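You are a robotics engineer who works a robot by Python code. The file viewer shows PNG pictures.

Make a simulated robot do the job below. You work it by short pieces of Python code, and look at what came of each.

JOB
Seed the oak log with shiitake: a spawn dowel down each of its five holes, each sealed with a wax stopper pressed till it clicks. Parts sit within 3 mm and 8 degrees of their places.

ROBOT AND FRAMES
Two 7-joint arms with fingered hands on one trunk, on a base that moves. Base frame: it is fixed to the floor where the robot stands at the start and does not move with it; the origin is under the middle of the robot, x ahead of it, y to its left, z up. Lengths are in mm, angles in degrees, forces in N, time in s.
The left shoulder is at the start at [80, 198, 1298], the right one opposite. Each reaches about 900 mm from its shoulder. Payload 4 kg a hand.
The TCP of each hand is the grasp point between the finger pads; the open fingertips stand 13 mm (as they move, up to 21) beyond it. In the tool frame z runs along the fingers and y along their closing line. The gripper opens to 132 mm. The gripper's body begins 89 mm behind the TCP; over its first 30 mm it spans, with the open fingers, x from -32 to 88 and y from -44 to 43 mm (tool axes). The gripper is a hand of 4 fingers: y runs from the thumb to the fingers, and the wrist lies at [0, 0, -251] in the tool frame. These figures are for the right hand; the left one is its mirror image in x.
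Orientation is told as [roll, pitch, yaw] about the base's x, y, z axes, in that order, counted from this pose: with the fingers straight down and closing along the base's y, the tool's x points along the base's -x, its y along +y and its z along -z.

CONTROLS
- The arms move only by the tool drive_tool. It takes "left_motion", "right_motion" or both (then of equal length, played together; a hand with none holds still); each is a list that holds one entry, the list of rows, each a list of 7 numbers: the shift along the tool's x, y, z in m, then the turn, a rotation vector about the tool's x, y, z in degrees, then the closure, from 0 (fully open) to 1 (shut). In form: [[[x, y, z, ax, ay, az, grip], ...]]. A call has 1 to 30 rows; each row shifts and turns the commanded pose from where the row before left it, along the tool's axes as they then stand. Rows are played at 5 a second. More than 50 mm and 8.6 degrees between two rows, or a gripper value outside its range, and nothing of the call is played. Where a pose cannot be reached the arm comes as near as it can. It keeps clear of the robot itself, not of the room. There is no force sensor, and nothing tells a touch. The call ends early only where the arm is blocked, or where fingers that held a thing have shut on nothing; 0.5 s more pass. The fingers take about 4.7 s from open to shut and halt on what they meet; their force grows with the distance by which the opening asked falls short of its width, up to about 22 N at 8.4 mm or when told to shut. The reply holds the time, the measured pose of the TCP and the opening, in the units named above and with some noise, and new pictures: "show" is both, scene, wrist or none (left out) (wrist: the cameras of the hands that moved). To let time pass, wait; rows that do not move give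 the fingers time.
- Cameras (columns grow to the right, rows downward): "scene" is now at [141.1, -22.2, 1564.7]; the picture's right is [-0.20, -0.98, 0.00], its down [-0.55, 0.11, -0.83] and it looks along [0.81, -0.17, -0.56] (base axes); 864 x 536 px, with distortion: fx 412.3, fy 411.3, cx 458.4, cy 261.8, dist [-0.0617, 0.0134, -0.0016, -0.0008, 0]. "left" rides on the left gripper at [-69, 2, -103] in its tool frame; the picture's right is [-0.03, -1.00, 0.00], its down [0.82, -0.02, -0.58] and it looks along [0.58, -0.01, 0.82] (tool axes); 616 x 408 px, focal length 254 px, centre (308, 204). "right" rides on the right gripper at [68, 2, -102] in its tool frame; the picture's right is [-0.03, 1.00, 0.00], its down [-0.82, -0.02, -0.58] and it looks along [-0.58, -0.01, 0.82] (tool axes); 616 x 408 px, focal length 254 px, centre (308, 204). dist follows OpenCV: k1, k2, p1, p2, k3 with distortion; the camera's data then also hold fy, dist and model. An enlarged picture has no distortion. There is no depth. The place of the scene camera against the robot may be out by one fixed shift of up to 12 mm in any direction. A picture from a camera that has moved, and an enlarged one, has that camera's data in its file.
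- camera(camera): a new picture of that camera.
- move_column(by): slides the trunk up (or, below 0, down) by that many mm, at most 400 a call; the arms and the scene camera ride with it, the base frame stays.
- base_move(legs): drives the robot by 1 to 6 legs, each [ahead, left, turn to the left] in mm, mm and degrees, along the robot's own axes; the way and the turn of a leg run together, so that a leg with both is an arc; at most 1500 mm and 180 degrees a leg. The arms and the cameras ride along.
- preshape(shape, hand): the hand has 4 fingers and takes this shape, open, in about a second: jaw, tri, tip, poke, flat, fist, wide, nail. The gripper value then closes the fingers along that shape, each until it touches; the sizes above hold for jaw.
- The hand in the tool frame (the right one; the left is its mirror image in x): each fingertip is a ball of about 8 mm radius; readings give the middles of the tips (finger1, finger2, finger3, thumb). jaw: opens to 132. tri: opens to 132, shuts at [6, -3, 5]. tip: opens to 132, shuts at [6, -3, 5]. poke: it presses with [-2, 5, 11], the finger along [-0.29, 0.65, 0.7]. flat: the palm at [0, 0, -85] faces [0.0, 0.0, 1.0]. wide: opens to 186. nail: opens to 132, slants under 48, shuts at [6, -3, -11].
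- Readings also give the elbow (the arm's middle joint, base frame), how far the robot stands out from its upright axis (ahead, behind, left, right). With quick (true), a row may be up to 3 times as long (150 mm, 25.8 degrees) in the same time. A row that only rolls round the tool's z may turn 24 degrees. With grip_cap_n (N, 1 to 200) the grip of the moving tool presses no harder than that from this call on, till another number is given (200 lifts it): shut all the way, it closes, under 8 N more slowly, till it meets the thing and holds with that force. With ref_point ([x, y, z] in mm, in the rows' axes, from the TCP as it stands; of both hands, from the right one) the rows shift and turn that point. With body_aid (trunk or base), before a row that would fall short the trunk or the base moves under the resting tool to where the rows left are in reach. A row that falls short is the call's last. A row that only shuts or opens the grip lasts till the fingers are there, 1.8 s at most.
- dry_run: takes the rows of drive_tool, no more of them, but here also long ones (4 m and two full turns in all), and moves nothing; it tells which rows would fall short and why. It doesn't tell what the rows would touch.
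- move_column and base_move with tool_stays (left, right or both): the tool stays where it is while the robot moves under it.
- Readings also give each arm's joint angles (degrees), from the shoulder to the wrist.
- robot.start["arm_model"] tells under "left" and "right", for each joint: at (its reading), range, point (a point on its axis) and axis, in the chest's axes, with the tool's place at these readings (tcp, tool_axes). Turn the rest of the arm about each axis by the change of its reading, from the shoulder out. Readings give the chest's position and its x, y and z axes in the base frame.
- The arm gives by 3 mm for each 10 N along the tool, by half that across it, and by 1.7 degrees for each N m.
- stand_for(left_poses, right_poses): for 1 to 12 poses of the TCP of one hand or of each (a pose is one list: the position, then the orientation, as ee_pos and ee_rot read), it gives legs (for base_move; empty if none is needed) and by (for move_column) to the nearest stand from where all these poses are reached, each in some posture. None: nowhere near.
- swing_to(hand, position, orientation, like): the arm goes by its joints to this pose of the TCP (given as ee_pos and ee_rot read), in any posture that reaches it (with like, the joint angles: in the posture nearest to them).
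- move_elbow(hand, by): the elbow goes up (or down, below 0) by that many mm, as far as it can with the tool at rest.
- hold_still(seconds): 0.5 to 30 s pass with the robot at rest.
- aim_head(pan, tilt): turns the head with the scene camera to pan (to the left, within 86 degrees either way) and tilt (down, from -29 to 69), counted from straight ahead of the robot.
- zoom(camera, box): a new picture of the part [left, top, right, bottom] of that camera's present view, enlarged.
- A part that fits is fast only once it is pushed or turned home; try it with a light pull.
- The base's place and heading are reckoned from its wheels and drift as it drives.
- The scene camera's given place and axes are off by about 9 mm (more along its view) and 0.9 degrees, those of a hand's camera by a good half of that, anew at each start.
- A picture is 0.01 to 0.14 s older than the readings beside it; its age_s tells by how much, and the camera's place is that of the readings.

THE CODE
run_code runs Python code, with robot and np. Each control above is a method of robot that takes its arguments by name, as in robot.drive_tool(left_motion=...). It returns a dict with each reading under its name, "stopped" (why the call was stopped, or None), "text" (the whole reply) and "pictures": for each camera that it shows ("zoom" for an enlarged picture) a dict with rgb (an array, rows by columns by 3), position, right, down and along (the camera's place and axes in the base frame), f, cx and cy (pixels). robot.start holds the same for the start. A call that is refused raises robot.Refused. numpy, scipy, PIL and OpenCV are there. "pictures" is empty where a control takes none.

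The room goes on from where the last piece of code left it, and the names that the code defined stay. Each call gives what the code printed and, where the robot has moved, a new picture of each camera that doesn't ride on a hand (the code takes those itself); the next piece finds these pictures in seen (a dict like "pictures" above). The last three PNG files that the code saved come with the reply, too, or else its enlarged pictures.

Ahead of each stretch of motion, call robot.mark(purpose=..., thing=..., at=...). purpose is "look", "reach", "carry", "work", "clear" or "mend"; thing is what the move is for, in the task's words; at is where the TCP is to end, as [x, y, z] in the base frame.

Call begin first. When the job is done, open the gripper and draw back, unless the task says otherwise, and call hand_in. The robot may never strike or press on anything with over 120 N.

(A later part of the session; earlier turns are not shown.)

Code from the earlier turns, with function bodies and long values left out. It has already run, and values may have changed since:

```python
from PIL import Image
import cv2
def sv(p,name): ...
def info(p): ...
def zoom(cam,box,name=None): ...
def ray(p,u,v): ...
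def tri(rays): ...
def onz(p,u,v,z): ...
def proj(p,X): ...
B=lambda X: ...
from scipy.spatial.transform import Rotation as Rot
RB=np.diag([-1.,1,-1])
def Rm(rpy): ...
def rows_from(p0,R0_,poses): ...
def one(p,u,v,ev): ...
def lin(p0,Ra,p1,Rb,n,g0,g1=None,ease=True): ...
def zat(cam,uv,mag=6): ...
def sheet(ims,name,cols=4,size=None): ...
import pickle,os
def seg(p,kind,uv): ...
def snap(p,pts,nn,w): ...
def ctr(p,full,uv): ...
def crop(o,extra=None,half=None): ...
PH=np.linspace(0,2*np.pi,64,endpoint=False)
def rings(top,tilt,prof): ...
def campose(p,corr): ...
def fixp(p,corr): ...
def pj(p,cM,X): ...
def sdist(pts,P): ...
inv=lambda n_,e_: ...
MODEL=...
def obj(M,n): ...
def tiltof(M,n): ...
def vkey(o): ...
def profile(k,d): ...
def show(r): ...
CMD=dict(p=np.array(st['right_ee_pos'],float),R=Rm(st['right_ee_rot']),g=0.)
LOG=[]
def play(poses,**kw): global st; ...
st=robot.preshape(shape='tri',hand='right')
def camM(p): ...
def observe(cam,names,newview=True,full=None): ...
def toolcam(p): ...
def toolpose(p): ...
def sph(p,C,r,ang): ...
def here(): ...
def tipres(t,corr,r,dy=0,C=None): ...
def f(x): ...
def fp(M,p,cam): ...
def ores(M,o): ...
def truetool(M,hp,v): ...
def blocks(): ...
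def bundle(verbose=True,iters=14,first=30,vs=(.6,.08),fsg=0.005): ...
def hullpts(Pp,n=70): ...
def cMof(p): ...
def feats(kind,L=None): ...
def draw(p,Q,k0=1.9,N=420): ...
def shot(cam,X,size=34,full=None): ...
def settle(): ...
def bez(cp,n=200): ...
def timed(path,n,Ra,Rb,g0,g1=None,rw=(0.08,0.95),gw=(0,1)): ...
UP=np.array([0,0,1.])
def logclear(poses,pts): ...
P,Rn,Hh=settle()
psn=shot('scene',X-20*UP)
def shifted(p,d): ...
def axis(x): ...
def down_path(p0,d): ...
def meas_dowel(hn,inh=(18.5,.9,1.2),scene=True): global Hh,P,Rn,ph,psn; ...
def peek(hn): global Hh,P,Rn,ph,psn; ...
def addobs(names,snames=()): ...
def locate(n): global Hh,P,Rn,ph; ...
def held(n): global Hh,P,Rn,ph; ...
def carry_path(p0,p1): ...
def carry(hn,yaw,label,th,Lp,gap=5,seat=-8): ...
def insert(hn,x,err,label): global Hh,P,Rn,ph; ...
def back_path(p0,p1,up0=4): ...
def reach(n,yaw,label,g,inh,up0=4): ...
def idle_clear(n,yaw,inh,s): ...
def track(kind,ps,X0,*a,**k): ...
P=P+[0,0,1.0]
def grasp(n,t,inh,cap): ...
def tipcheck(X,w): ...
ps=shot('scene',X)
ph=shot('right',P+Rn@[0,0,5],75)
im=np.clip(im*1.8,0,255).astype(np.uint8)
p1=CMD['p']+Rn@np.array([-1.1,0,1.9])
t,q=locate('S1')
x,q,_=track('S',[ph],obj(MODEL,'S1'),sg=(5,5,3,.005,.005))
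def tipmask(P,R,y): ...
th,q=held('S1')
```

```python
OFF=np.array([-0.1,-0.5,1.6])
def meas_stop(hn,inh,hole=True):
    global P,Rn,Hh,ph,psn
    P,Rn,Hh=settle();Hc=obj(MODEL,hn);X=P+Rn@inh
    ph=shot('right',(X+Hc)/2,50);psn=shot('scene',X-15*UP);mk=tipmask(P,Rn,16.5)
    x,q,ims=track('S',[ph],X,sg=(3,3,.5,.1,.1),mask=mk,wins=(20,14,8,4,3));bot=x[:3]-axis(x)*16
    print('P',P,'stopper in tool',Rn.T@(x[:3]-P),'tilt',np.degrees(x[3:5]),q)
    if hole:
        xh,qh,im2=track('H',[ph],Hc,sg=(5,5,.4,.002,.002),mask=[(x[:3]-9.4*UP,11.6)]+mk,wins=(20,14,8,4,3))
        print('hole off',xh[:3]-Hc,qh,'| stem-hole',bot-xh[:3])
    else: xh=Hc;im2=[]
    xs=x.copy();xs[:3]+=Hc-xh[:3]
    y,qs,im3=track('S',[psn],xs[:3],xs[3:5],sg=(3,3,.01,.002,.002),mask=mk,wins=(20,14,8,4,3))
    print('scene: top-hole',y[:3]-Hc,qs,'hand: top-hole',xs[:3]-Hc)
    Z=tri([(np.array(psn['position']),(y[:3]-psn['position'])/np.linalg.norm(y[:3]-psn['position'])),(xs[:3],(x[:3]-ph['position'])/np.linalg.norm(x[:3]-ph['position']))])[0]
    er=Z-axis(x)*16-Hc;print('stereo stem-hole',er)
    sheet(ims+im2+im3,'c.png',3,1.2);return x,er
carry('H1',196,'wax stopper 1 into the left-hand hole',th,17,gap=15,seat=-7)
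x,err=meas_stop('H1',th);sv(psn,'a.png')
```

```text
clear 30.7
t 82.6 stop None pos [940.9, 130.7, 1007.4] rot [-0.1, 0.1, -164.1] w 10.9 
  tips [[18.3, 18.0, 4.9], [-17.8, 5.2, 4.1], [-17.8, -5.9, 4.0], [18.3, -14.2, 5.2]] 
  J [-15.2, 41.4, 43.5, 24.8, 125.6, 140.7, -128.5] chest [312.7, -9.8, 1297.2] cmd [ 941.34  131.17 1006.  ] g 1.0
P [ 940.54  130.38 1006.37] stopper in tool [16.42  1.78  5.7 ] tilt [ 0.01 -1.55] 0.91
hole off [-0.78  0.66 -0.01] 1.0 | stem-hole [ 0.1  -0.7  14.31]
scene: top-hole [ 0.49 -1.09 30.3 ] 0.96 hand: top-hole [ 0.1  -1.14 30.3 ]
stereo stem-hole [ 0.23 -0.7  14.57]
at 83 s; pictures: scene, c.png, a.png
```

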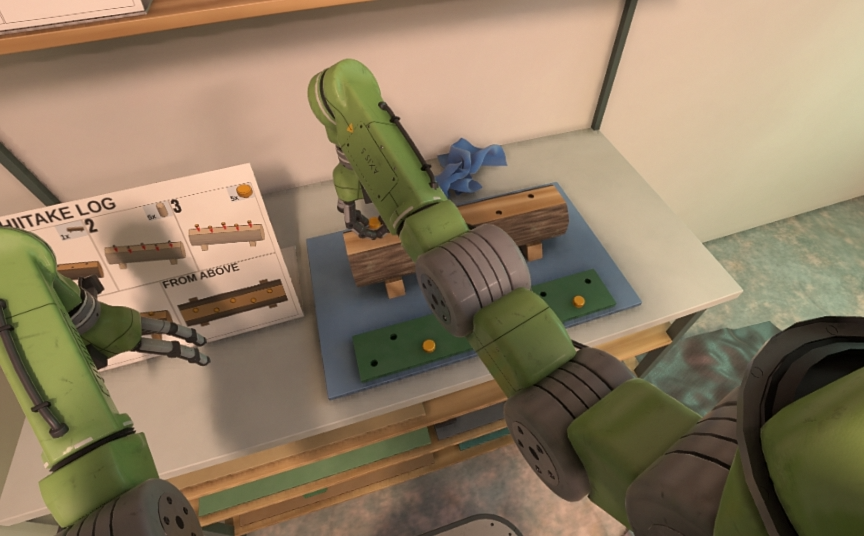

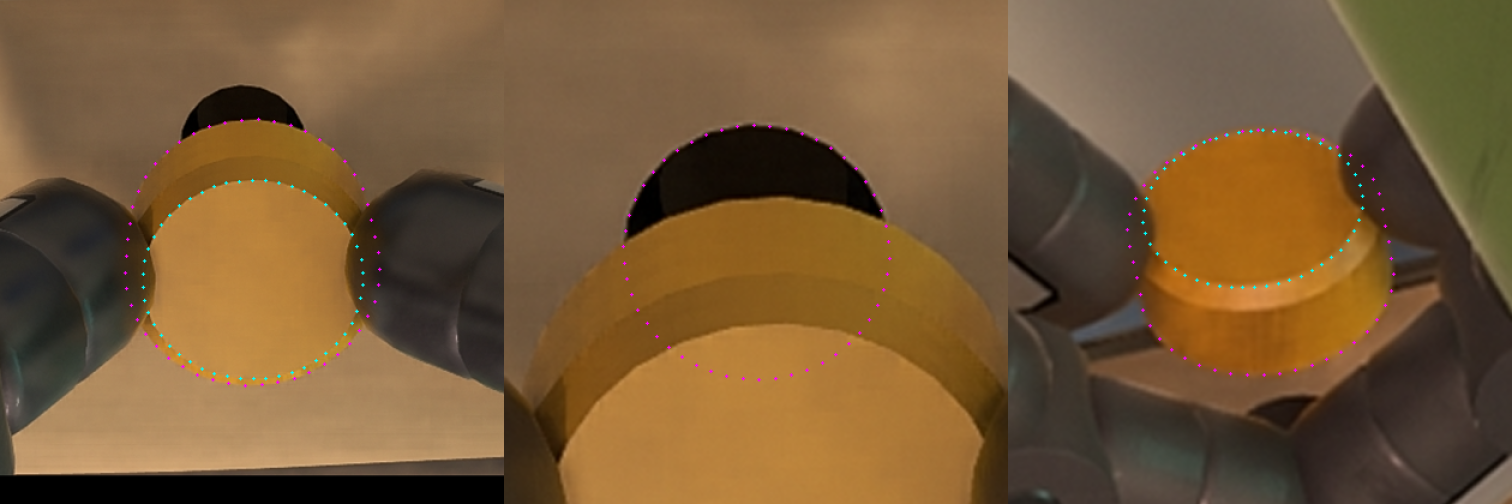

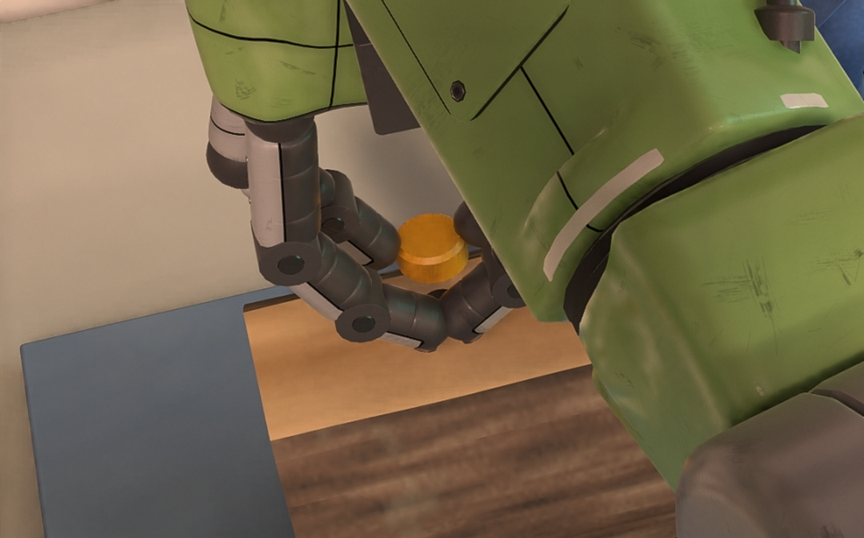

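```python
hs=[obj(MODEL,'H%d'%i) for i in range(1,6)];eL=(hs[0]-hs[4]);eL[2]=0;eL/=np.linalg.norm(eL);nL=np.array([eL[1],-eL[0],0]);cL=(hs[0]+hs[2]+hs[4])/6+(hs[1]+hs[3])/4
def edges(hn):
    Hc=obj(MODEL,hn);c=Hc-nL*((Hc-cL)@nL);out=[]
    for s in(-1,1):
        E=c+s*28.2*nL;p=shot('right',E,40);ns=np.arange(-4,4.01,.05);v=[]
        im=cv2.GaussianBlur(p['rgb'].astype(np.float32),(0,0),1)
        for a in np.linspace(-8,8,9):
            uv=pj(p,cMof(p),E+a*eL+ns[:,None]*nL).astype(np.float32);pr=cv2.remap(im,uv[None,:,0],uv[None,:,1],cv2.INTER_LINEAR)[0]
            v.append(ns[3:-3][np.linalg.norm(pr[6:]-pr[:-6],axis=1).argmax()])
        out.append(np.median(v))
    return np.array(out)
EREF={}
def meas_stop(hn,inh,hole=True):
    global P,Rn,Hh,ph,psn
    P,Rn,Hh=settle();Hc=obj(MODEL,hn);X=P+Rn@inh
    ph=shot('right',(X+Hc)/2,50);psn=shot('scene',X-15*UP);mk=tipmask(P,Rn,16.5)
    x,q,ims=track('S',[ph],X,sg=(3,3,.5,.1,.1),mask=mk,wins=(20,14,8,4,3));bot=x[:3]-axis(x)*15;ed=edges(hn)
    print('P',P,'stopper in tool',Rn.T@(x[:3]-P),'tilt',np.degrees(x[3:5]),q,'edges',ed)
    if hole:
        xh,qh,im2=track('H',[ph],Hc,sg=(5,5,.1,.002,.002),mask=[(x[:3]-9.4*UP,11.6)]+mk,wins=(20,14,8,4,3))
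        print('hole off',xh[:3]-Hc,qh);EREF[hn]=ed-(xh[:3]-Hc)@nL;print('eref',EREF[hn])
    else: xh=Hc+nL*np.mean(ed-EREF[hn]);im2=[];print('edge shift',ed-EREF[hn])
    xs=x.copy();xs[:3]+=Hc-xh[:3]
    y,qs,im3=track('S',[psn],xs[:3],xs[3:5],sg=(3,3,.01,.002,.002),mask=mk,wins=(20,14,8,4,3))
    print('scene: top-hole',y[:3]-Hc,qs,'hand: top-hole',xs[:3]-Hc)
    o,d=np.array(psn['position']),y[:3]-psn['position'];d/=np.linalg.norm(d);d2=x[:3]-ph['position'];d2/=np.linalg.norm(d2)
    if hole: Z=tri([(o,d),(xs[:3],d2)])[0]
    else: m=np.cross(d2,eL);Z=o+d*((xs[:3]-o)@m)/(d@m)
    er=Z-axis(x)*15-Hc;print('stereo top-hole',Z-Hc,'stem-hole',er)
    sheet(ims+im2+im3,'c.png',3,1.2);return x,er
x,err=meas_stop('H1',th);th=Rn.T@(x[:3]-P)
play(timed(down_path(CMD['p'],[-.7*err[0],-.8*err[1],2.5-err[2]]),5,CMD['R'],CMD['R'],1.0))
x,err=meas_stop('H1',th,False)
```

```text
P [ 940.54  130.38 1006.37] stopper in tool [16.41  1.78  5.73] tilt [ 0.  -1.6] 0.91 edges [ 0.35 -0.9 ]
hole off [-0.77  0.66 -0.  ] 1.0
eref [ 0.9  -0.35]
scene: top-hole [ 0.49 -1.08 30.27] 0.96 hand: top-hole [ 0.08 -1.14 30.27]
stereo top-hole [ 0.22 -1.13 30.54] stem-hole [ 0.22 -0.71 15.55]
t 84.1 stop None pos [940.3, 130.3, 994.4] rot [-0.1, 0.1, -164.1] w 10.9 
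  tips [[18.3, 18.0, 4.9], [-17.8, 5.2, 4.1], [-17.8, -5.9, 4.0], [18.3, -14.2, 5.2]] 
  J [-15.1, 40.7, 42.0, 26.0, 126.8, 139.0, -127.3] chest [312.7, -9.9, 1297.2] cmd [941.19 131.74 992.95] g 1.0
P [941.71 129.77 995.09] stopper in tool [16.33  1.77  5.86] tilt [ 0.29 -1.6 ] 0.88 edges [ 0.85 -0.2 ]
edge shift [-0.05  0.15]
scene: top-hole [ 0.31 -1.5  18.85] 1.0 hand: top-hole [ 0.36 -1.1  18.85]
stereo top-hole [ 0.41 -1.48 18.74] stem-hole [ 0.34 -1.06  3.75]
at 84 s; pictures: scene, c.png
```

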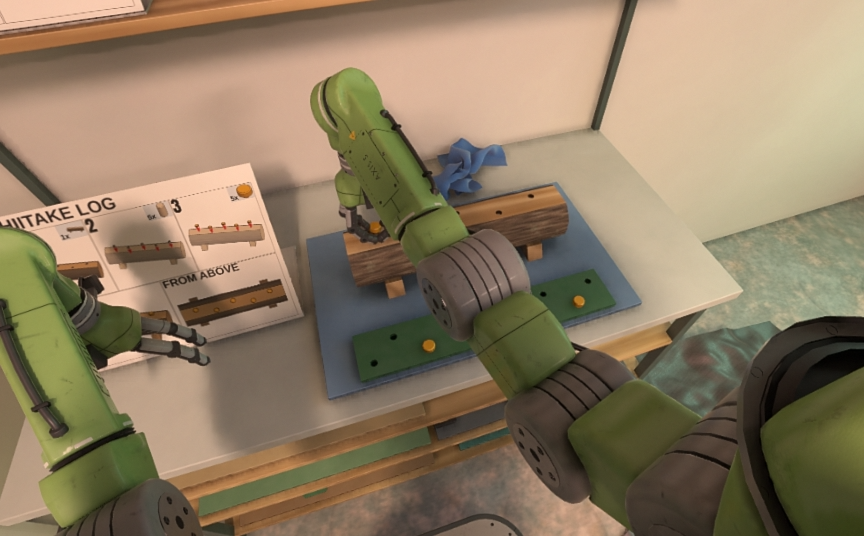

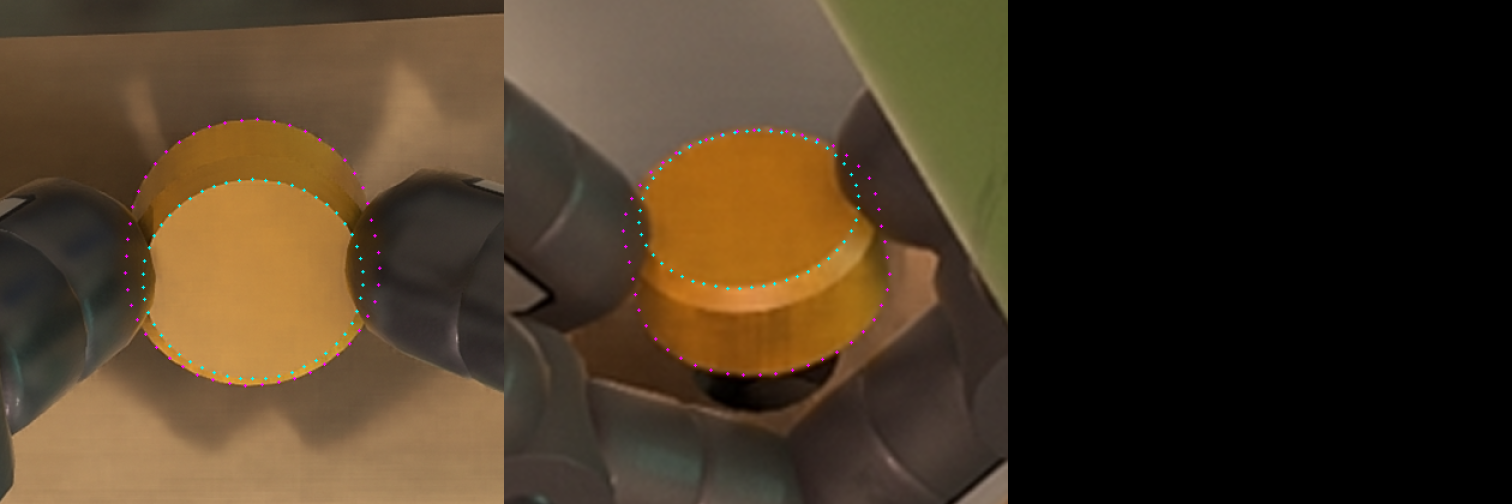

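```python
play(timed(down_path(CMD['p'],[-.3,1.0,-9.0]),5,CMD['R'],CMD['R'],1.0))
x,err=meas_stop('H1',th,False)
```

```text
t 85.4 stop None pos [940.5, 131.4, 986.1] rot [-0.1, 0.2, -164.2] w 9.8 
  tips [[18.3, 18.0, 4.9], [-18.0, 6.5, 3.5], [-17.8, -5.9, 4.0], [17.7, -15.3, 5.2]] 
  J [-15.3, 40.7, 40.4, 26.8, 127.8, 137.6, -126.1] chest [312.3, -10.2, 1297.2] cmd [940.89 132.74 983.95] g 1.0
P [942.29 131.4  987.03] stopper in tool [16.26  1.68  5.79] tilt [ 0.   -0.21] 0.88 edges [0.2 0.3]
edge shift [-0.7   0.65]
scene: top-hole [ 0.15  0.65 10.87] 1.0 hand: top-hole [ 0.93  0.6  10.87]
stereo top-hole [ 0.61  0.77 10.37] stem-hole [ 0.61  0.83 -4.63]
at 85 s; pictures: scene, c.png
```

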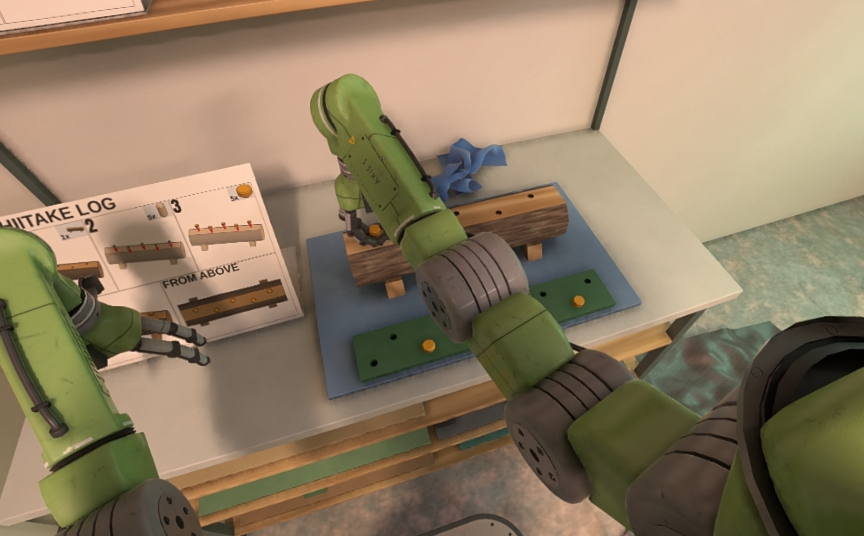

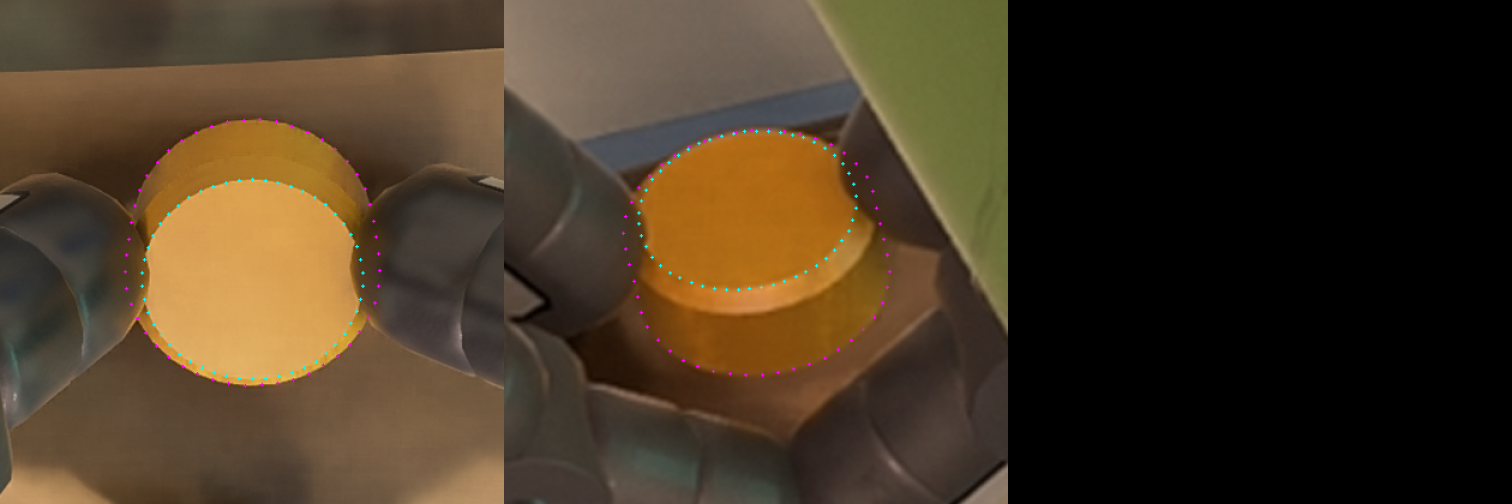

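```python
robot.mark(purpose='work',thing='wax stopper 1, pressed till it clicks',at=(CMD['p']+[0,0,1]).round().tolist())
z_set=CMD['p'][2]
play(timed(bez([CMD['p'],CMD['p']+[-.2,-.3,-5.5]]),4,CMD['R'],CMD['R'],1.0))
x,err=meas_stop('H1',th,False)
```

```text
t 86.3 stop None pos [940.8, 131.8, 984.6] rot [-0.2, 0.4, -164.2] w 12.1 
  tips [[17.5, 17.3, 4.0], [-18.0, 6.5, 3.5], [-18.3, -5.0, 4.1], [17.7, -15.3, 5.2]] 
  J [-15.3, 40.1, 40.5, 27.5, 128.2, 137.1, -125.8] chest [313.0, -10.2, 1297.0] cmd [940.69 132.44 978.45] g 1.0
P [942.33 131.48 984.8 ] stopper in tool [15.72  1.61  5.13] tilt [ 0.25 -0.16] 0.93 edges [-2.15  0.45]
edge shift [-3.05  0.8 ]
scene: top-hole [0.35 0.11 9.38] 0.98 hand: top-hole [1.49 0.95 9.38]
stereo top-hole [1.19 0.33 8.46] stem-hole [ 1.13  0.38 -6.54]
at 86 s; pictures: scene, c.png
```

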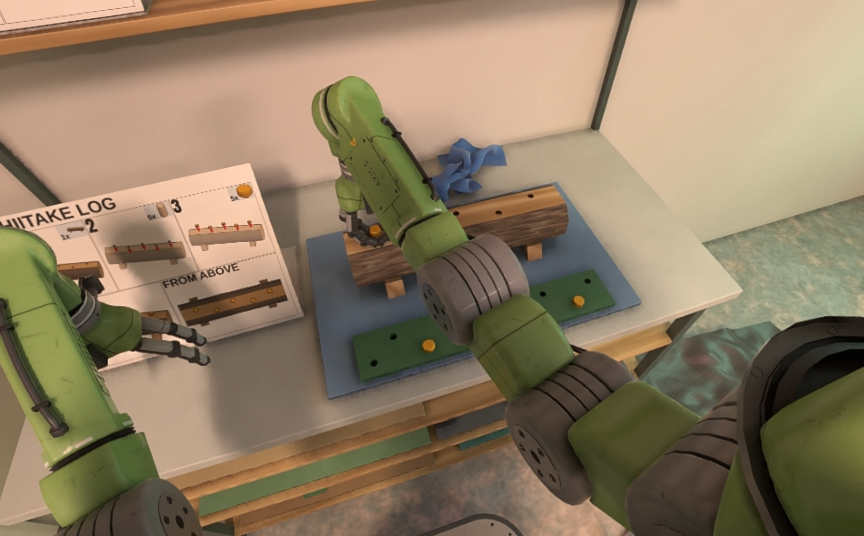

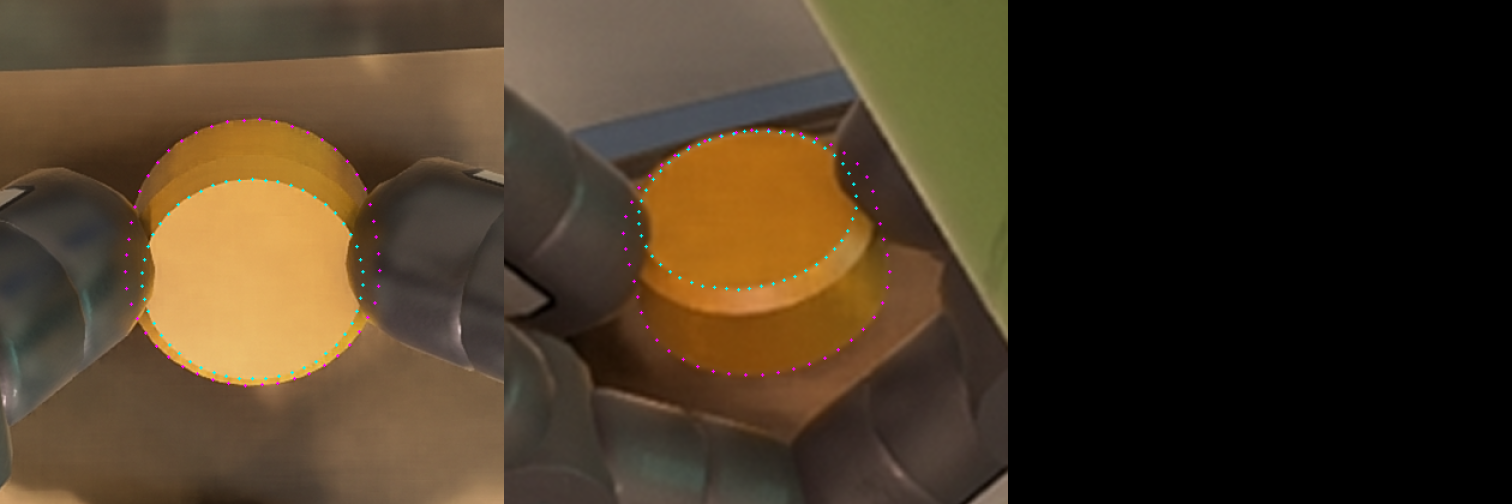

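```python
robot.mark(purpose='work',thing='wax stopper 1, light pull to check the click',at=[941,132,988])
play(timed(bez([CMD['p'],np.r_[CMD['p'][:2],987.3]]),4,CMD['R'],CMD['R'],1.0))
x,err=meas_stop('H1',th,False)
```

```text
t 87.6 stop None pos [940.5, 131.8, 988.8] rot [-0.1, 0.4, -164.1] w 10.4 
  tips [[17.6, 16.3, 4.0], [-18.0, 6.5, 3.5], [-18.0, -5.9, 4.7], [17.6, -13.0, 4.9]] 
  J [-15.3, 40.5, 41.1, 26.7, 127.5, 138.0, -126.5] chest [313.4, -10.1, 1298.1] cmd [940.69 132.44 987.3 ] g 1.0
P [940.67 131.44 988.77] stopper in tool [17.41  1.91  5.98] tilt [0.53 0.55] 0.59 edges [ 2.95 -0.7 ]
edge shift [ 2.05 -0.35]
scene: top-hole [-2.47 -0.55 12.42] 0.83 hand: top-hole [-0.37  0.49 12.42]
stereo top-hole [-0.99 -0.15 10.83] stem-hole [-1.13 -0.29 -4.17]
at 88 s; pictures: scene, c.png
```

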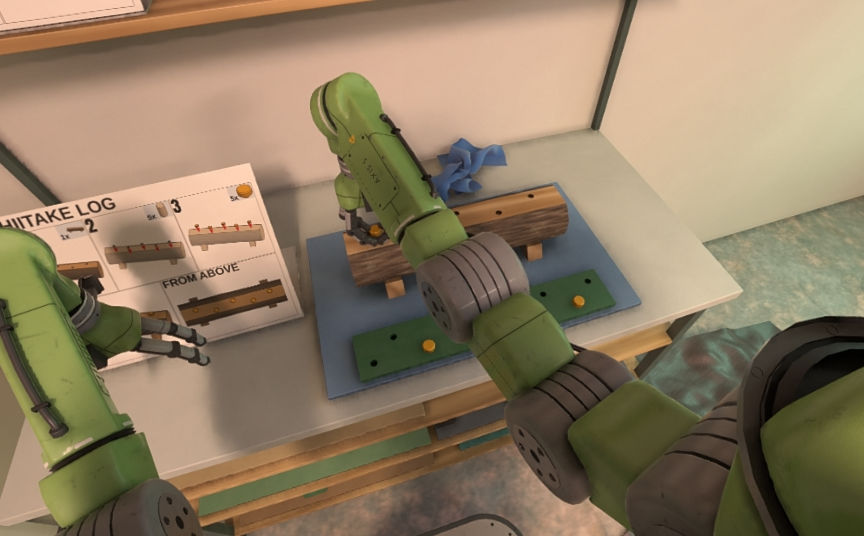

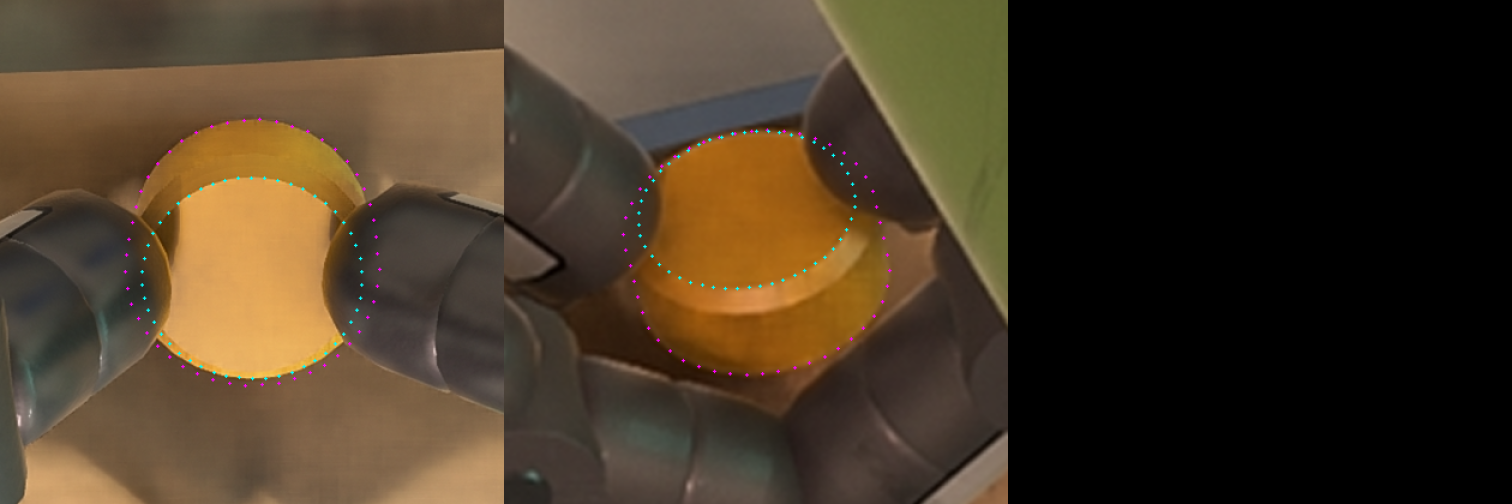

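```python
def seat(hn,y_=16.5,draw_=True):
    global P,Rn,Hh,ph,psn
    P,Rn,Hh=settle();Hc=obj(MODEL,hn);X=Hc+9.7*UP;mk=tipmask(P,Rn,y_)
    ph=shot('right',X-5*UP,45);psn=shot('scene',X-5*UP)
    x,q,ims=track('S',[ph],X,sg=(3,3,3,.1,.1),mask=mk,wins=(20,14,8,4,3))
    ed=edges(hn);c=Hc-nL*((Hc-cL)@nL);o=np.array(ph['position'])
    a=np.array([-28.2,28.2])+ed;b=np.array([-28.2,28.2])+EREF[hn];k=np.diff(b)[0]/np.diff(a)[0]
    E=o+(c+a.mean()*nL-o)*k
    print('hand: height',(x[2]-E[2]).round(2),'n off',((x[:3]-E)@nL-((Hc-c)@nL-b.mean())).round(2),'tilt',np.degrees(x[3:5]),q,'in tool',Rn.T@(x[:3]-P))
    y,qs,im3=track('S',[psn],X,sg=(3,3,.01,.05,.05),mask=mk,wins=(20,14,8,4,3))
    o=np.array(psn['position']);d=y[:3]-o;s=((Hc-o)[:2]@d[:2])/(d[:2]@d[:2]);Z=o+s*d
    print('scene: if centred',Z-Hc,'tilt',np.degrees(y[3:5]),qs);sheet(ims+im3,'c.png',2,1.3);return x[2]-E[2],Z[2]-Hc[2],Rn.T@(x[:3]-P)
seat('H1',14.6)
```

```text
hand: height 14.94 n off 1.62 tilt [-0.06 -0.04] 0.86 in tool [16.08  1.82  9.38]
scene: if centred [-0.03  0.1   9.54] tilt [-0.06 -0.38] 0.86
at 88 s; pictures: c.png
```

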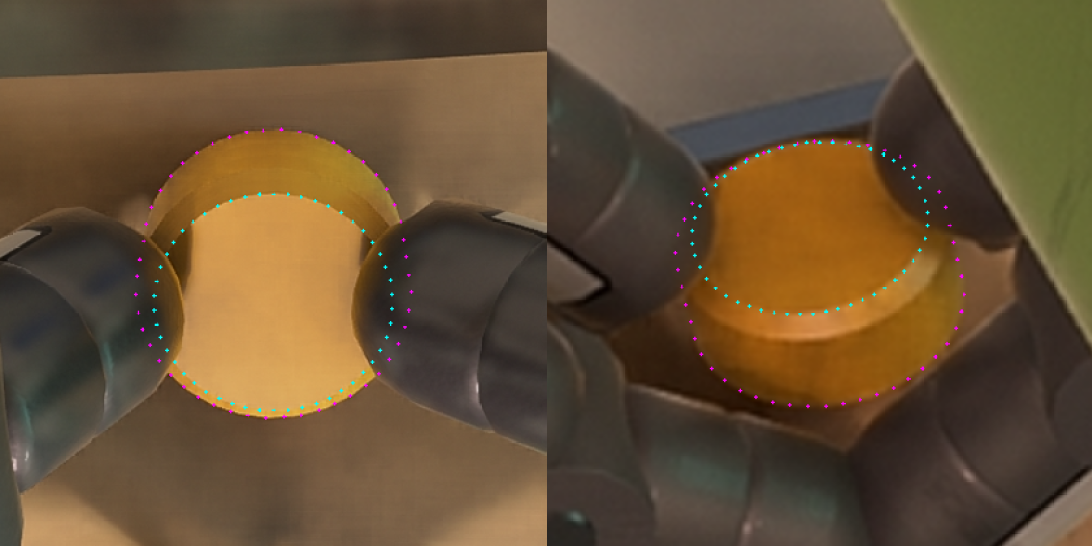

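```python
robot.mark(purpose='clear',thing='wax stopper 1, let go',at=CMD['p'].round().tolist())
play([(CMD['p'],CMD['R'],0.75)])
seat('H1',24);print(edges('H1'));sv(Hh,'b.png')
```

```text
t 89.0 stop None pos [939.8, 132.2, 988.4] rot [-0.2, 0.1, -164.0] w 32.9 
  tips [[18.8, 26.7, 5.2], [-17.6, 24.2, 5.6], [-17.8, -23.4, 4.3], [18.5, -24.0, 4.9]] 
  J [-15.4, 40.6, 40.9, 26.7, 127.6, 138.0, -126.4] chest [313.3, -9.8, 1298.1] cmd [940.69 132.44 987.3 ] g 0.75
hand: height 8.96 n off -0.33 tilt [-0.04 -0.04] 0.97 in tool [16.2   2.51  8.46]
scene: if centred [-0.02  0.07  9.72] tilt [-0.18  0.36] 0.81
[ 1.05 -0.05]
at 89 s; pictures: scene, c.png, b.png
```

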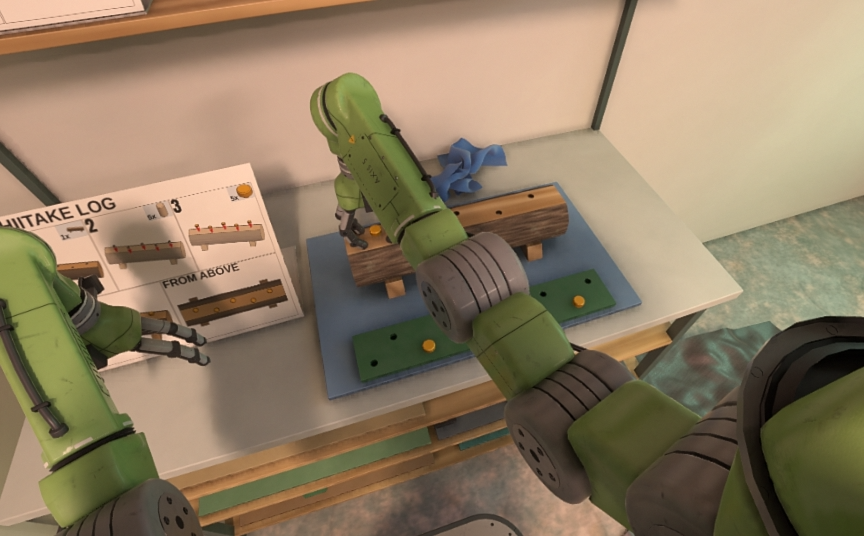

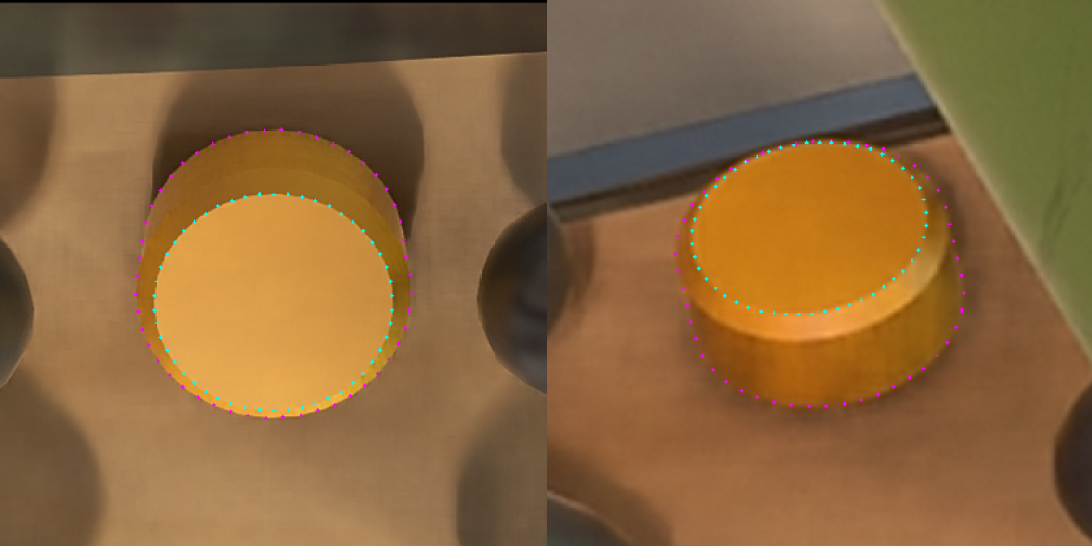

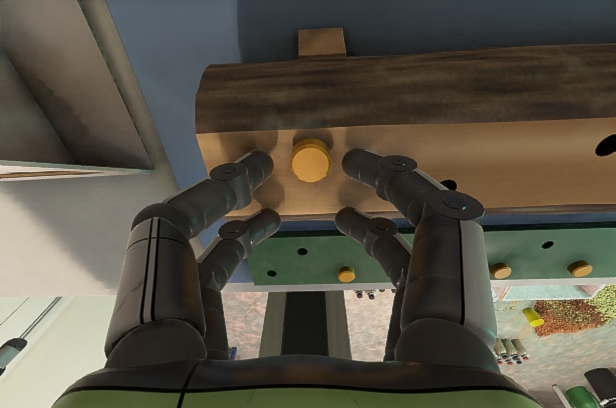

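```python
GS=np.array([17.0,1.0,5.3])
def grasp_s(n,t):
    er=t-GS;assert np.abs(er).max()<4
    p1=CMD['p']+Rn@(er*[.8,.8,0]);p2=p1+Rn@[0,0,max(er[2],0)+.5]
    play([((p1*2+p2)/3,CMD['R'],CMD['g']),(p2,CMD['R'],CMD['g']),(p2,CMD['R'],1.0)],grip_cap_n=10)
    return held(n)
def locate(n):
    global P,Rn,Hh,ph
    P,Rn,Hh=settle();D=obj(MODEL,n);ph=shot('right',D-5*UP,42)
    x,q,ims=track(n[0],[ph],D,tiltof(MODEL,n),sg=(5,5,1.5,.01,.01),wins=(24,14,8,4,3));t=Rn.T@(x[:3]-P)
    print('P',P,'off',x[:3]-D,'tilt',np.degrees(x[3:5]),q,'in tool',t);sheet(ims,'b.png',1);return t,q
OFF=np.array([.25,-1.15,1.4])
t,q=reach('S2',192,'wax stopper 2',0.75,GS,up0=7);assert q>.7
th,q=grasp_s('S2',t)
```

```text
clear 23.6
t 92.7 stop None pos [747.7, 34.1, 890.1] rot [0.2, 0.0, -168.0] w 32.5 
  tips [[17.9, 24.3, 5.2], [-17.6, 24.2, 5.6], [-17.8, -23.4, 4.3], [18.5, -24.0, 4.9]] 
  J [-18.3, -28.3, 77.5, 61.6, 123.0, 143.7, -124.0] chest [311.8, -10.5, 1296.5] cmd [748.33  34.57 887.52] g 0.75
P [748.12  32.66 889.22] off [-1.13 -1.25 -1.1 ] tilt [-0.17 -0.02] 0.94 in tool [16.3   0.94  7.04]
t 95.3 stop None pos [746.5, 33.6, 887.0] rot [0.1, 0.1, -168.0] w 13.3 
  tips [[18.1, 17.4, 4.1], [-17.8, 6.8, 3.4], [-18.6, -5.6, 3.8], [19.0, -15.5, 3.8]] 
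  J [-18.4, -28.4, 77.0, 62.1, 123.4, 143.3, -123.7] chest [311.5, -10.4, 1296.5] cmd [747.78  34.49 885.28] g 1.0
P [747.02  31.95 887.28] held in tool [17.53  0.67  4.58] tilt [ 0.29 -0.32] 0.88
at 95 s; pictures: scene, b.png
```

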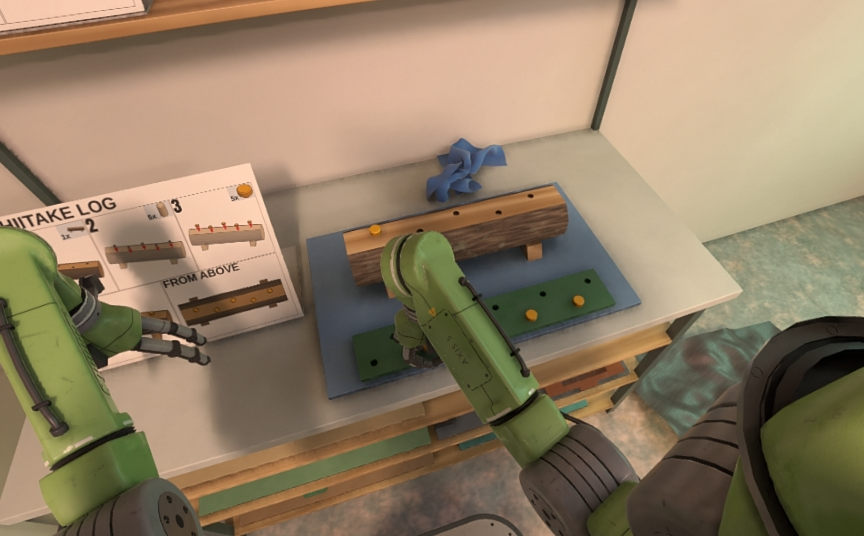

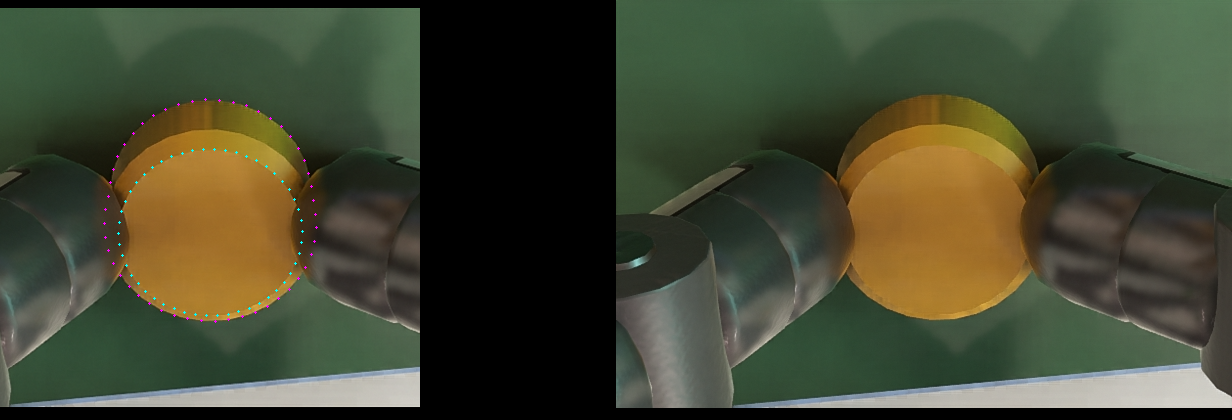

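```python
def meas_stop(hn,inh,hole=True):
    global P,Rn,Hh,ph,psn
    P,Rn,Hh=settle();Hc=obj(MODEL,hn);X=P+Rn@inh
    ph=shot('right',(X+Hc)/2,50);psn=shot('scene',X-15*UP);mk=tipmask(P,Rn,16.5)
    x,q,ims=track('S',[ph],X,sg=(3,3,1.5,.1,.1),mask=mk,wins=(20,14,8,4,3));ed=edges(hn)
    print('P',P,'stopper in tool',Rn.T@(x[:3]-P),'tilt',np.degrees(x[3:5]),q,'edges',ed)
    if hole:
        xh,qh,im2=track('H',[ph],Hc,sg=(5,5,.1,.002,.002),mask=[(x[:3]-9.4*UP,11.6)]+mk,wins=(20,14,8,4,3))
        EREF[hn]=ed-(xh[:3]-Hc)@nL;print('hole off',xh[:3]-Hc,qh,'eref',EREF[hn]);ref=Hc
    else: xh=Hc+nL*(ed-EREF[hn])[1];im2=[];print('edge shift',ed-EREF[hn]);ref=Hc-nL*((Hc-cL)@nL)+28*nL
    xs=x.copy();xs[:3]+=Hc-xh[:3]
    y,qs,im3=track('S',[psn],xs[:3],xs[3:5],sg=(3,3,.01,.002,.002),mask=mk,wins=(20,14,8,4,3))
    print('scene: top-hole',y[:3]-Hc,qs,'hand: top-hole',xs[:3]-Hc)
    o,d=np.array(psn['position']),y[:3]-psn['position'];d/=np.linalg.norm(d);d2=ref-ph['position'];d2/=np.linalg.norm(d2)
    if hole: Z=tri([(o,d),(xs[:3],d2)])[0]
    else: m=np.cross(d2,eL);Z=o+d*((xs[:3]-o)@m)/(d@m)
    er=Z-axis(x)*15-Hc;print('stereo top-hole',Z-Hc,'stem-hole',er)
    sheet(ims+im2+im3,'c.png',3,1.2);return x,er
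OFF=np.array([-0.7,-0.6,1.4])
carry('H2',188,'wax stopper 2 into the second hole from the left',th+[0,0,.5],17,gap=12,seat=-7)
x,err=meas_stop('H2',th);th=Rn.T@(x[:3]-P)
```

```text
clear 29.7
t 97.9 stop None pos [774.6, 37.1, 984.2] rot [0.2, 0.1, -169.1] w 13.3 
  tips [[18.1, 17.4, 4.1], [-17.8, 6.8, 3.4], [-18.6, -5.6, 3.8], [19.0, -15.5, 3.8]] 
  J [-16.4, -22.2, 94.0, 46.5, 105.1, 164.4, -142.7] chest [312.0, -10.4, 1296.2] cmd [ 940.65   49.19 1003.13] g 1.0
Traceback (most recent call last):
  File "code50", line 5, in edges
    E=c+s*28.2*nL;p=shot('right',E,40);ns=np.arange(-4,4.01,.05);v=[]
                    ~~~~^^^^^^^^^^^^^^
  File "code22", line 40, in shot
    return fixp(zat(cam,uv,min(6,full['rgb'].shape[0]/sz)),MODEL[cam])
                ~~~^^^^^^^^^^^^^^^^^^^^^^^^^^^^^^^^^^^^^^^
  File "code10", line 7, in zat
    return zoom(cam,[l,t,l+w,t+h])
  File "code3", line 2, in zoom
    p=robot.zoom(camera=cam,box=[int(b) for b in box])['pictures']['zoom']
      ~~~~~~~~~~^^^^^^^^^^^^^^^^^^^^^^^^^^^^^^^^^^^^^^
Refused: -151 is not a number from 0 to 616
at 98 s; pictures: scene, 496_zoom.png, 498_zoom.png, 500_zoom.png
```

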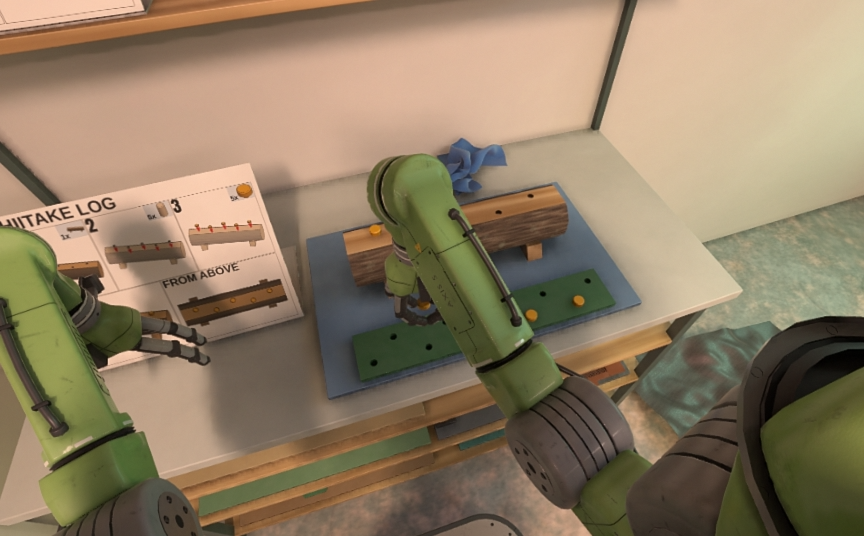

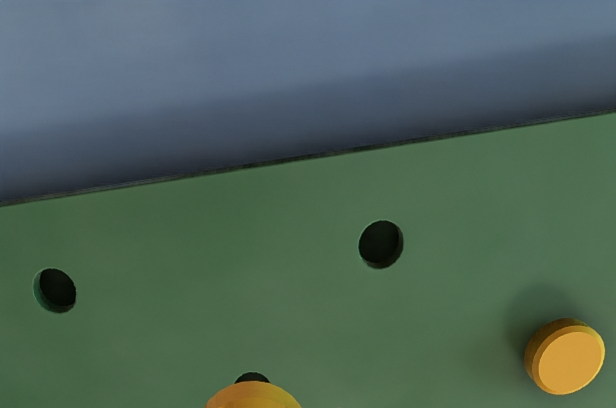

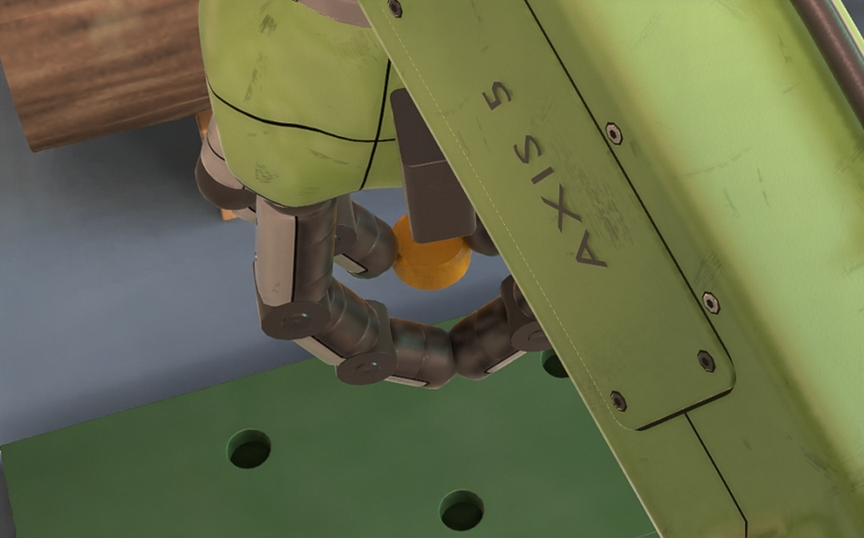

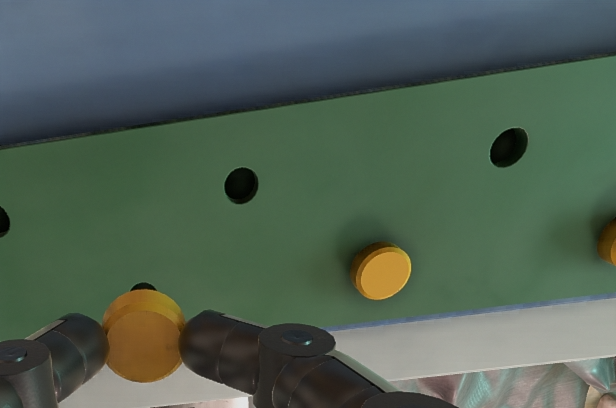

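```python
print(st['text'])
pa=LOG[-2][0];poses=timed(carry_path(pa['p'],CMD['p']),max(15,int(np.linalg.norm(np.diff(carry_path(pa['p'],CMD['p']),axis=0),axis=1).sum()/17)),pa['R'],CMD['R'],1.0)
print(np.array([p for p,_,_ in poses]));print(P)
```

```text
t: 97.9
left_ee_pos: [676.5, 443.1, 985.1]
left_ee_rot: [0.0, -0.1, 26.6]
left_gripper_width: 131.7
left_shape: jaw
left_fingertips: [[-18.8, 74.5, 6.2], [17.9, 73.5, 5.3], [18.1, -73.9, 4.4], [-18.2, -74.2, 5.3]]
left_joint angles: [18.3, -12.8, 88.7, 42.0, 73.1, -162.7, 154.9]
left_elbow: [440.4, 278.1, 1126.9]
right_ee_pos: [774.6, 37.1, 984.2]
right_ee_rot: [0.2, 0.1, -169.1]
right_gripper_width: 13.3
right_shape: tri
right_fingertips: [[18.1, 17.4, 4.1], [-17.8, 6.8, 3.4], [-18.6, -5.6, 3.8], [19.0, -15.5, 3.8]]
right_joint angles: [-16.4, -22.2, 94.0, 46.5, 105.1, 164.4, -142.7]
right_elbow: [531.4, -120.9, 1123.6]
right hand out of reach, approached as far as the arm can: row 8 (row 8: joint 3, 6 at its end (1 is at the shoulder); short by 29.0 mm and 0.0 degrees)
right joints allow a turn about the tool's z of: [310.0, -30.0]
trunk travel left (down, up): [-703.0, 137.0]
robot x, y, heading: [308.5, -13.8, 16.9]
stands out: [577.0, 275.0, 417.0, 281.0]
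chest position: [312.0, -10.4, 1296.2]
chest axes: [[0.9584, 0.2854, -0.002], [-0.2854, 0.9584, -0.0006], [0.0018, 0.0011, 1.0]]
head pan, tilt: [-18.1, 51.9]
[[ 747.78   34.49  887.03]
 [ 747.78   34.49  892.96]
 [ 747.8    34.49  903.64]
 [ 748.76   34.57  919.13]
 [ 752.47   34.85  938.83]
 [ 761.     35.5   961.15]
 [ 776.04   36.64  983.33]
 [ 797.5    38.28 1002.28]
 [ 823.29   40.25 1016.09]
 [ 850.65   42.33 1024.55]
 [ 877.18   44.35 1028.33]
 [ 901.03   46.17 1028.3 ]
 [ 920.77   47.68 1025.19]
 [ 935.04   48.76 1019.34]
 [ 940.65   49.19 1010.81]
 [ 940.65   49.19 1004.89]
 [ 940.65   49.19 1003.13]]
[776.62  36.32 984.16]
at 98 s; pictures: none, as the robot has not moved
```

```python
r=robot.dry_run(right_motion=[[[0,0,0,0,0,0,1.0]]]);print(r)
print([np.round(np.array(st['right_ee_pos'])+Rn@c,1) for c in st['right_fingertips']])
r=robot.dry_run(right_motion=[[[0.1,0,0,0,0,0,1.0]]]);print(r['text'])
print([np.round(np.array(st['right_ee_pos'])+Rn@(np.array(c)+[100,0,0]),1) for c in st['right_fingertips']])
print(Rot.from_matrix(poses[6][1]@RB).as_euler('xyz',degrees=True),Rot.from_matrix(poses[7][1]@RB).as_euler('xyz',degrees=True))
```

```text
{'stopped': None, 'text': 'every row is in reach\nright fingertips at the last pose, as now bent (base frame): [[798.0, 23.0, 979.0], [761.0, 27.0, 979.0], [758.0, 38.0, 979.0], [793.0, 55.0, 979.0]]', 'every row is in reach': '', 'right fingertips at the last pose, as now bent (base frame)': [[798.0, 23.0, 979.0], [761.0, 27.0, 979.0], [758.0, 38.0, 979.0], [793.0, 55.0, 979.0]], 'pictures': {}}
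[array([795.7,  23.4, 980.2]), array([758.4,  27.1, 980.8]), array([755.3,  39.1, 980.3]), array([790.4,  55.9, 980.4])]
every row is in reach
right fingertips at the last pose, as now bent (base frame): [[896.0, 41.0, 980.0], [859.0, 45.0, 980.0], [857.0, 56.0, 980.0], [891.0, 74.0, 980.0]]
[array([893.9,  42.2, 980.6]), array([856.6,  45.9, 981.1]), array([853.5,  57.9, 980.6]), array([888.6,  74.7, 980.7])]
[   0.      0.   -169.26] [   0.     0.  -169.7]
at 98 s; pictures: scene
```

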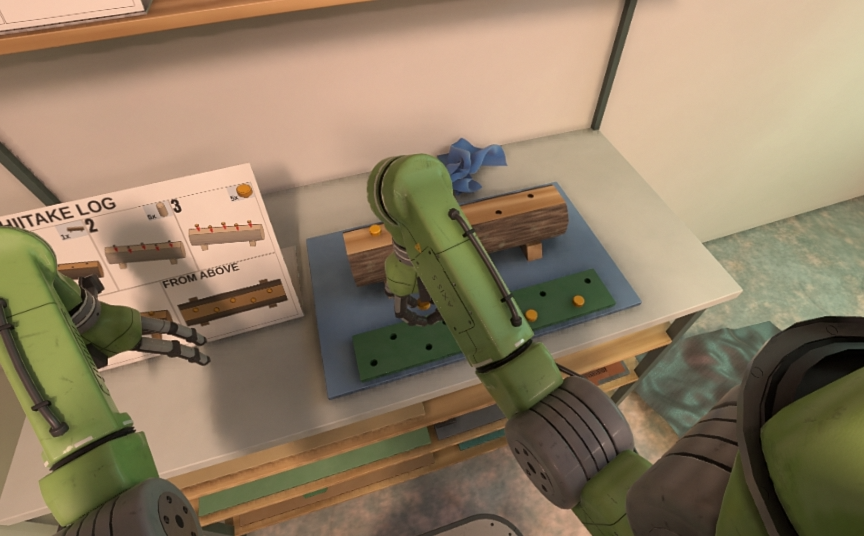

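```python
goal=CMD['p'].copy();Rg=CMD['R']
CMD.update(p=poses[6][0].copy(),R=poses[6][1])
def play(poses,**kw):
    global st
    rows=rows_from(CMD['p'],CMD['R'],poses)
    if len(rows)>8:
        r=robot.dry_run(right_motion=[rows]);assert r['text'].startswith('every row'),r['text']
    st=robot.drive_tool(right_motion=[rows],**kw)
    CMD.update(p=np.array(poses[-1][0],float),R=poses[-1][1],g=poses[-1][2]);LOG.append((dict(CMD),{k:v for k,v in st.items() if k!='pictures'}));show(st)
    assert 'out of reach' not in st['text'] and st['stopped'] is None,st['text']
    return st
p0=CMD['p'];b=goal+8*UP
path=np.r_[bez([p0,p0+[60,5,10],np.r_[(p0[:2]+2*b[:2])/3,goal[2]+30],b+20*UP,b]),bez([b,goal],10)]
poses=timed(path,12,CMD['R'],Rg,1.0);cl=logclear(poses,[((18,0,18),7),((-18,0,7),8)]);print(cl);assert cl>5
robot.mark(purpose='carry',thing='wax stopper 2 into the second hole from the left',at=[940,49,985])
play(poses)
x,err=meas_stop('H2',th);th=Rn.T@(x[:3]-P)
```

```text
7.7
t 100.7 stop None pos [942.8, 49.9, 1004.4] rot [-0.2, 0.3, -172.1] w 13.3 
  tips [[18.1, 17.4, 4.1], [-17.8, 6.8, 3.4], [-18.6, -5.6, 3.8], [18.6, -14.7, 4.1]] 
  J [-7.8, 28.4, 53.9, 32.3, 117.0, 151.6, -136.6] chest [313.5, -9.1, 1296.6] cmd [ 940.65   49.19 1003.13] g 1.0
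P [ 941.85   48.67 1003.67] stopper in tool [17.24  0.79  5.2 ] tilt [-0.24 -1.68] 0.91 edges [-0.9 -1.8]
Traceback (most recent call last):
  File "code57", line 8, in meas_stop
    xh,qh,im2=track('H',[ph],Hc,sg=(5,5,.1,.002,.002),mask=[(x[:3]-9.4*UP,11.6)]+mk,wins=(20,14,8,4,3))
              ~~~~~^^^^^^^^^^^^^^^^^^^^^^^^^^^^^^^^^^^^^^^^^^^^^^^^^^^^^^^^^^^^^^^^^^^^^^^^^^^^^^^^^^^^
  File "code39", line 3, in track
    best=_track(kind,ps,X0,*a,**k)
  File "code27", line 16, in track
    r=f(x);W=1/(1+(r/max(.8,w/4))**2);W[-6:]=1;nv=6 if L else 5
  File "code27", line 14, in f
    def f(x): return np.r_[np.concatenate([sdist(q,pj(p,cMof(p),rings(x[:3],x[3:5],feats(kind,x[5])[j]))) for p,j,q in E]),2*(x[:5]-x0[:5])/sg,(x[5]-x0[5])*(0.1 if freeL else 1e3)]
                           ~~~~~~~~~~~~~~^^^^^^^^^^^^^^^^^^^^^^^^^^^^^^^^^^^^^^^^^^^^^^^^^^^^^^^^^^^^^^^^^^^^^^^^^^^^^^^^^
ValueError: need at least one array to concatenate
at 101 s; pictures: scene, 513_zoom.png, 515_zoom.png, 517_zoom.png
```

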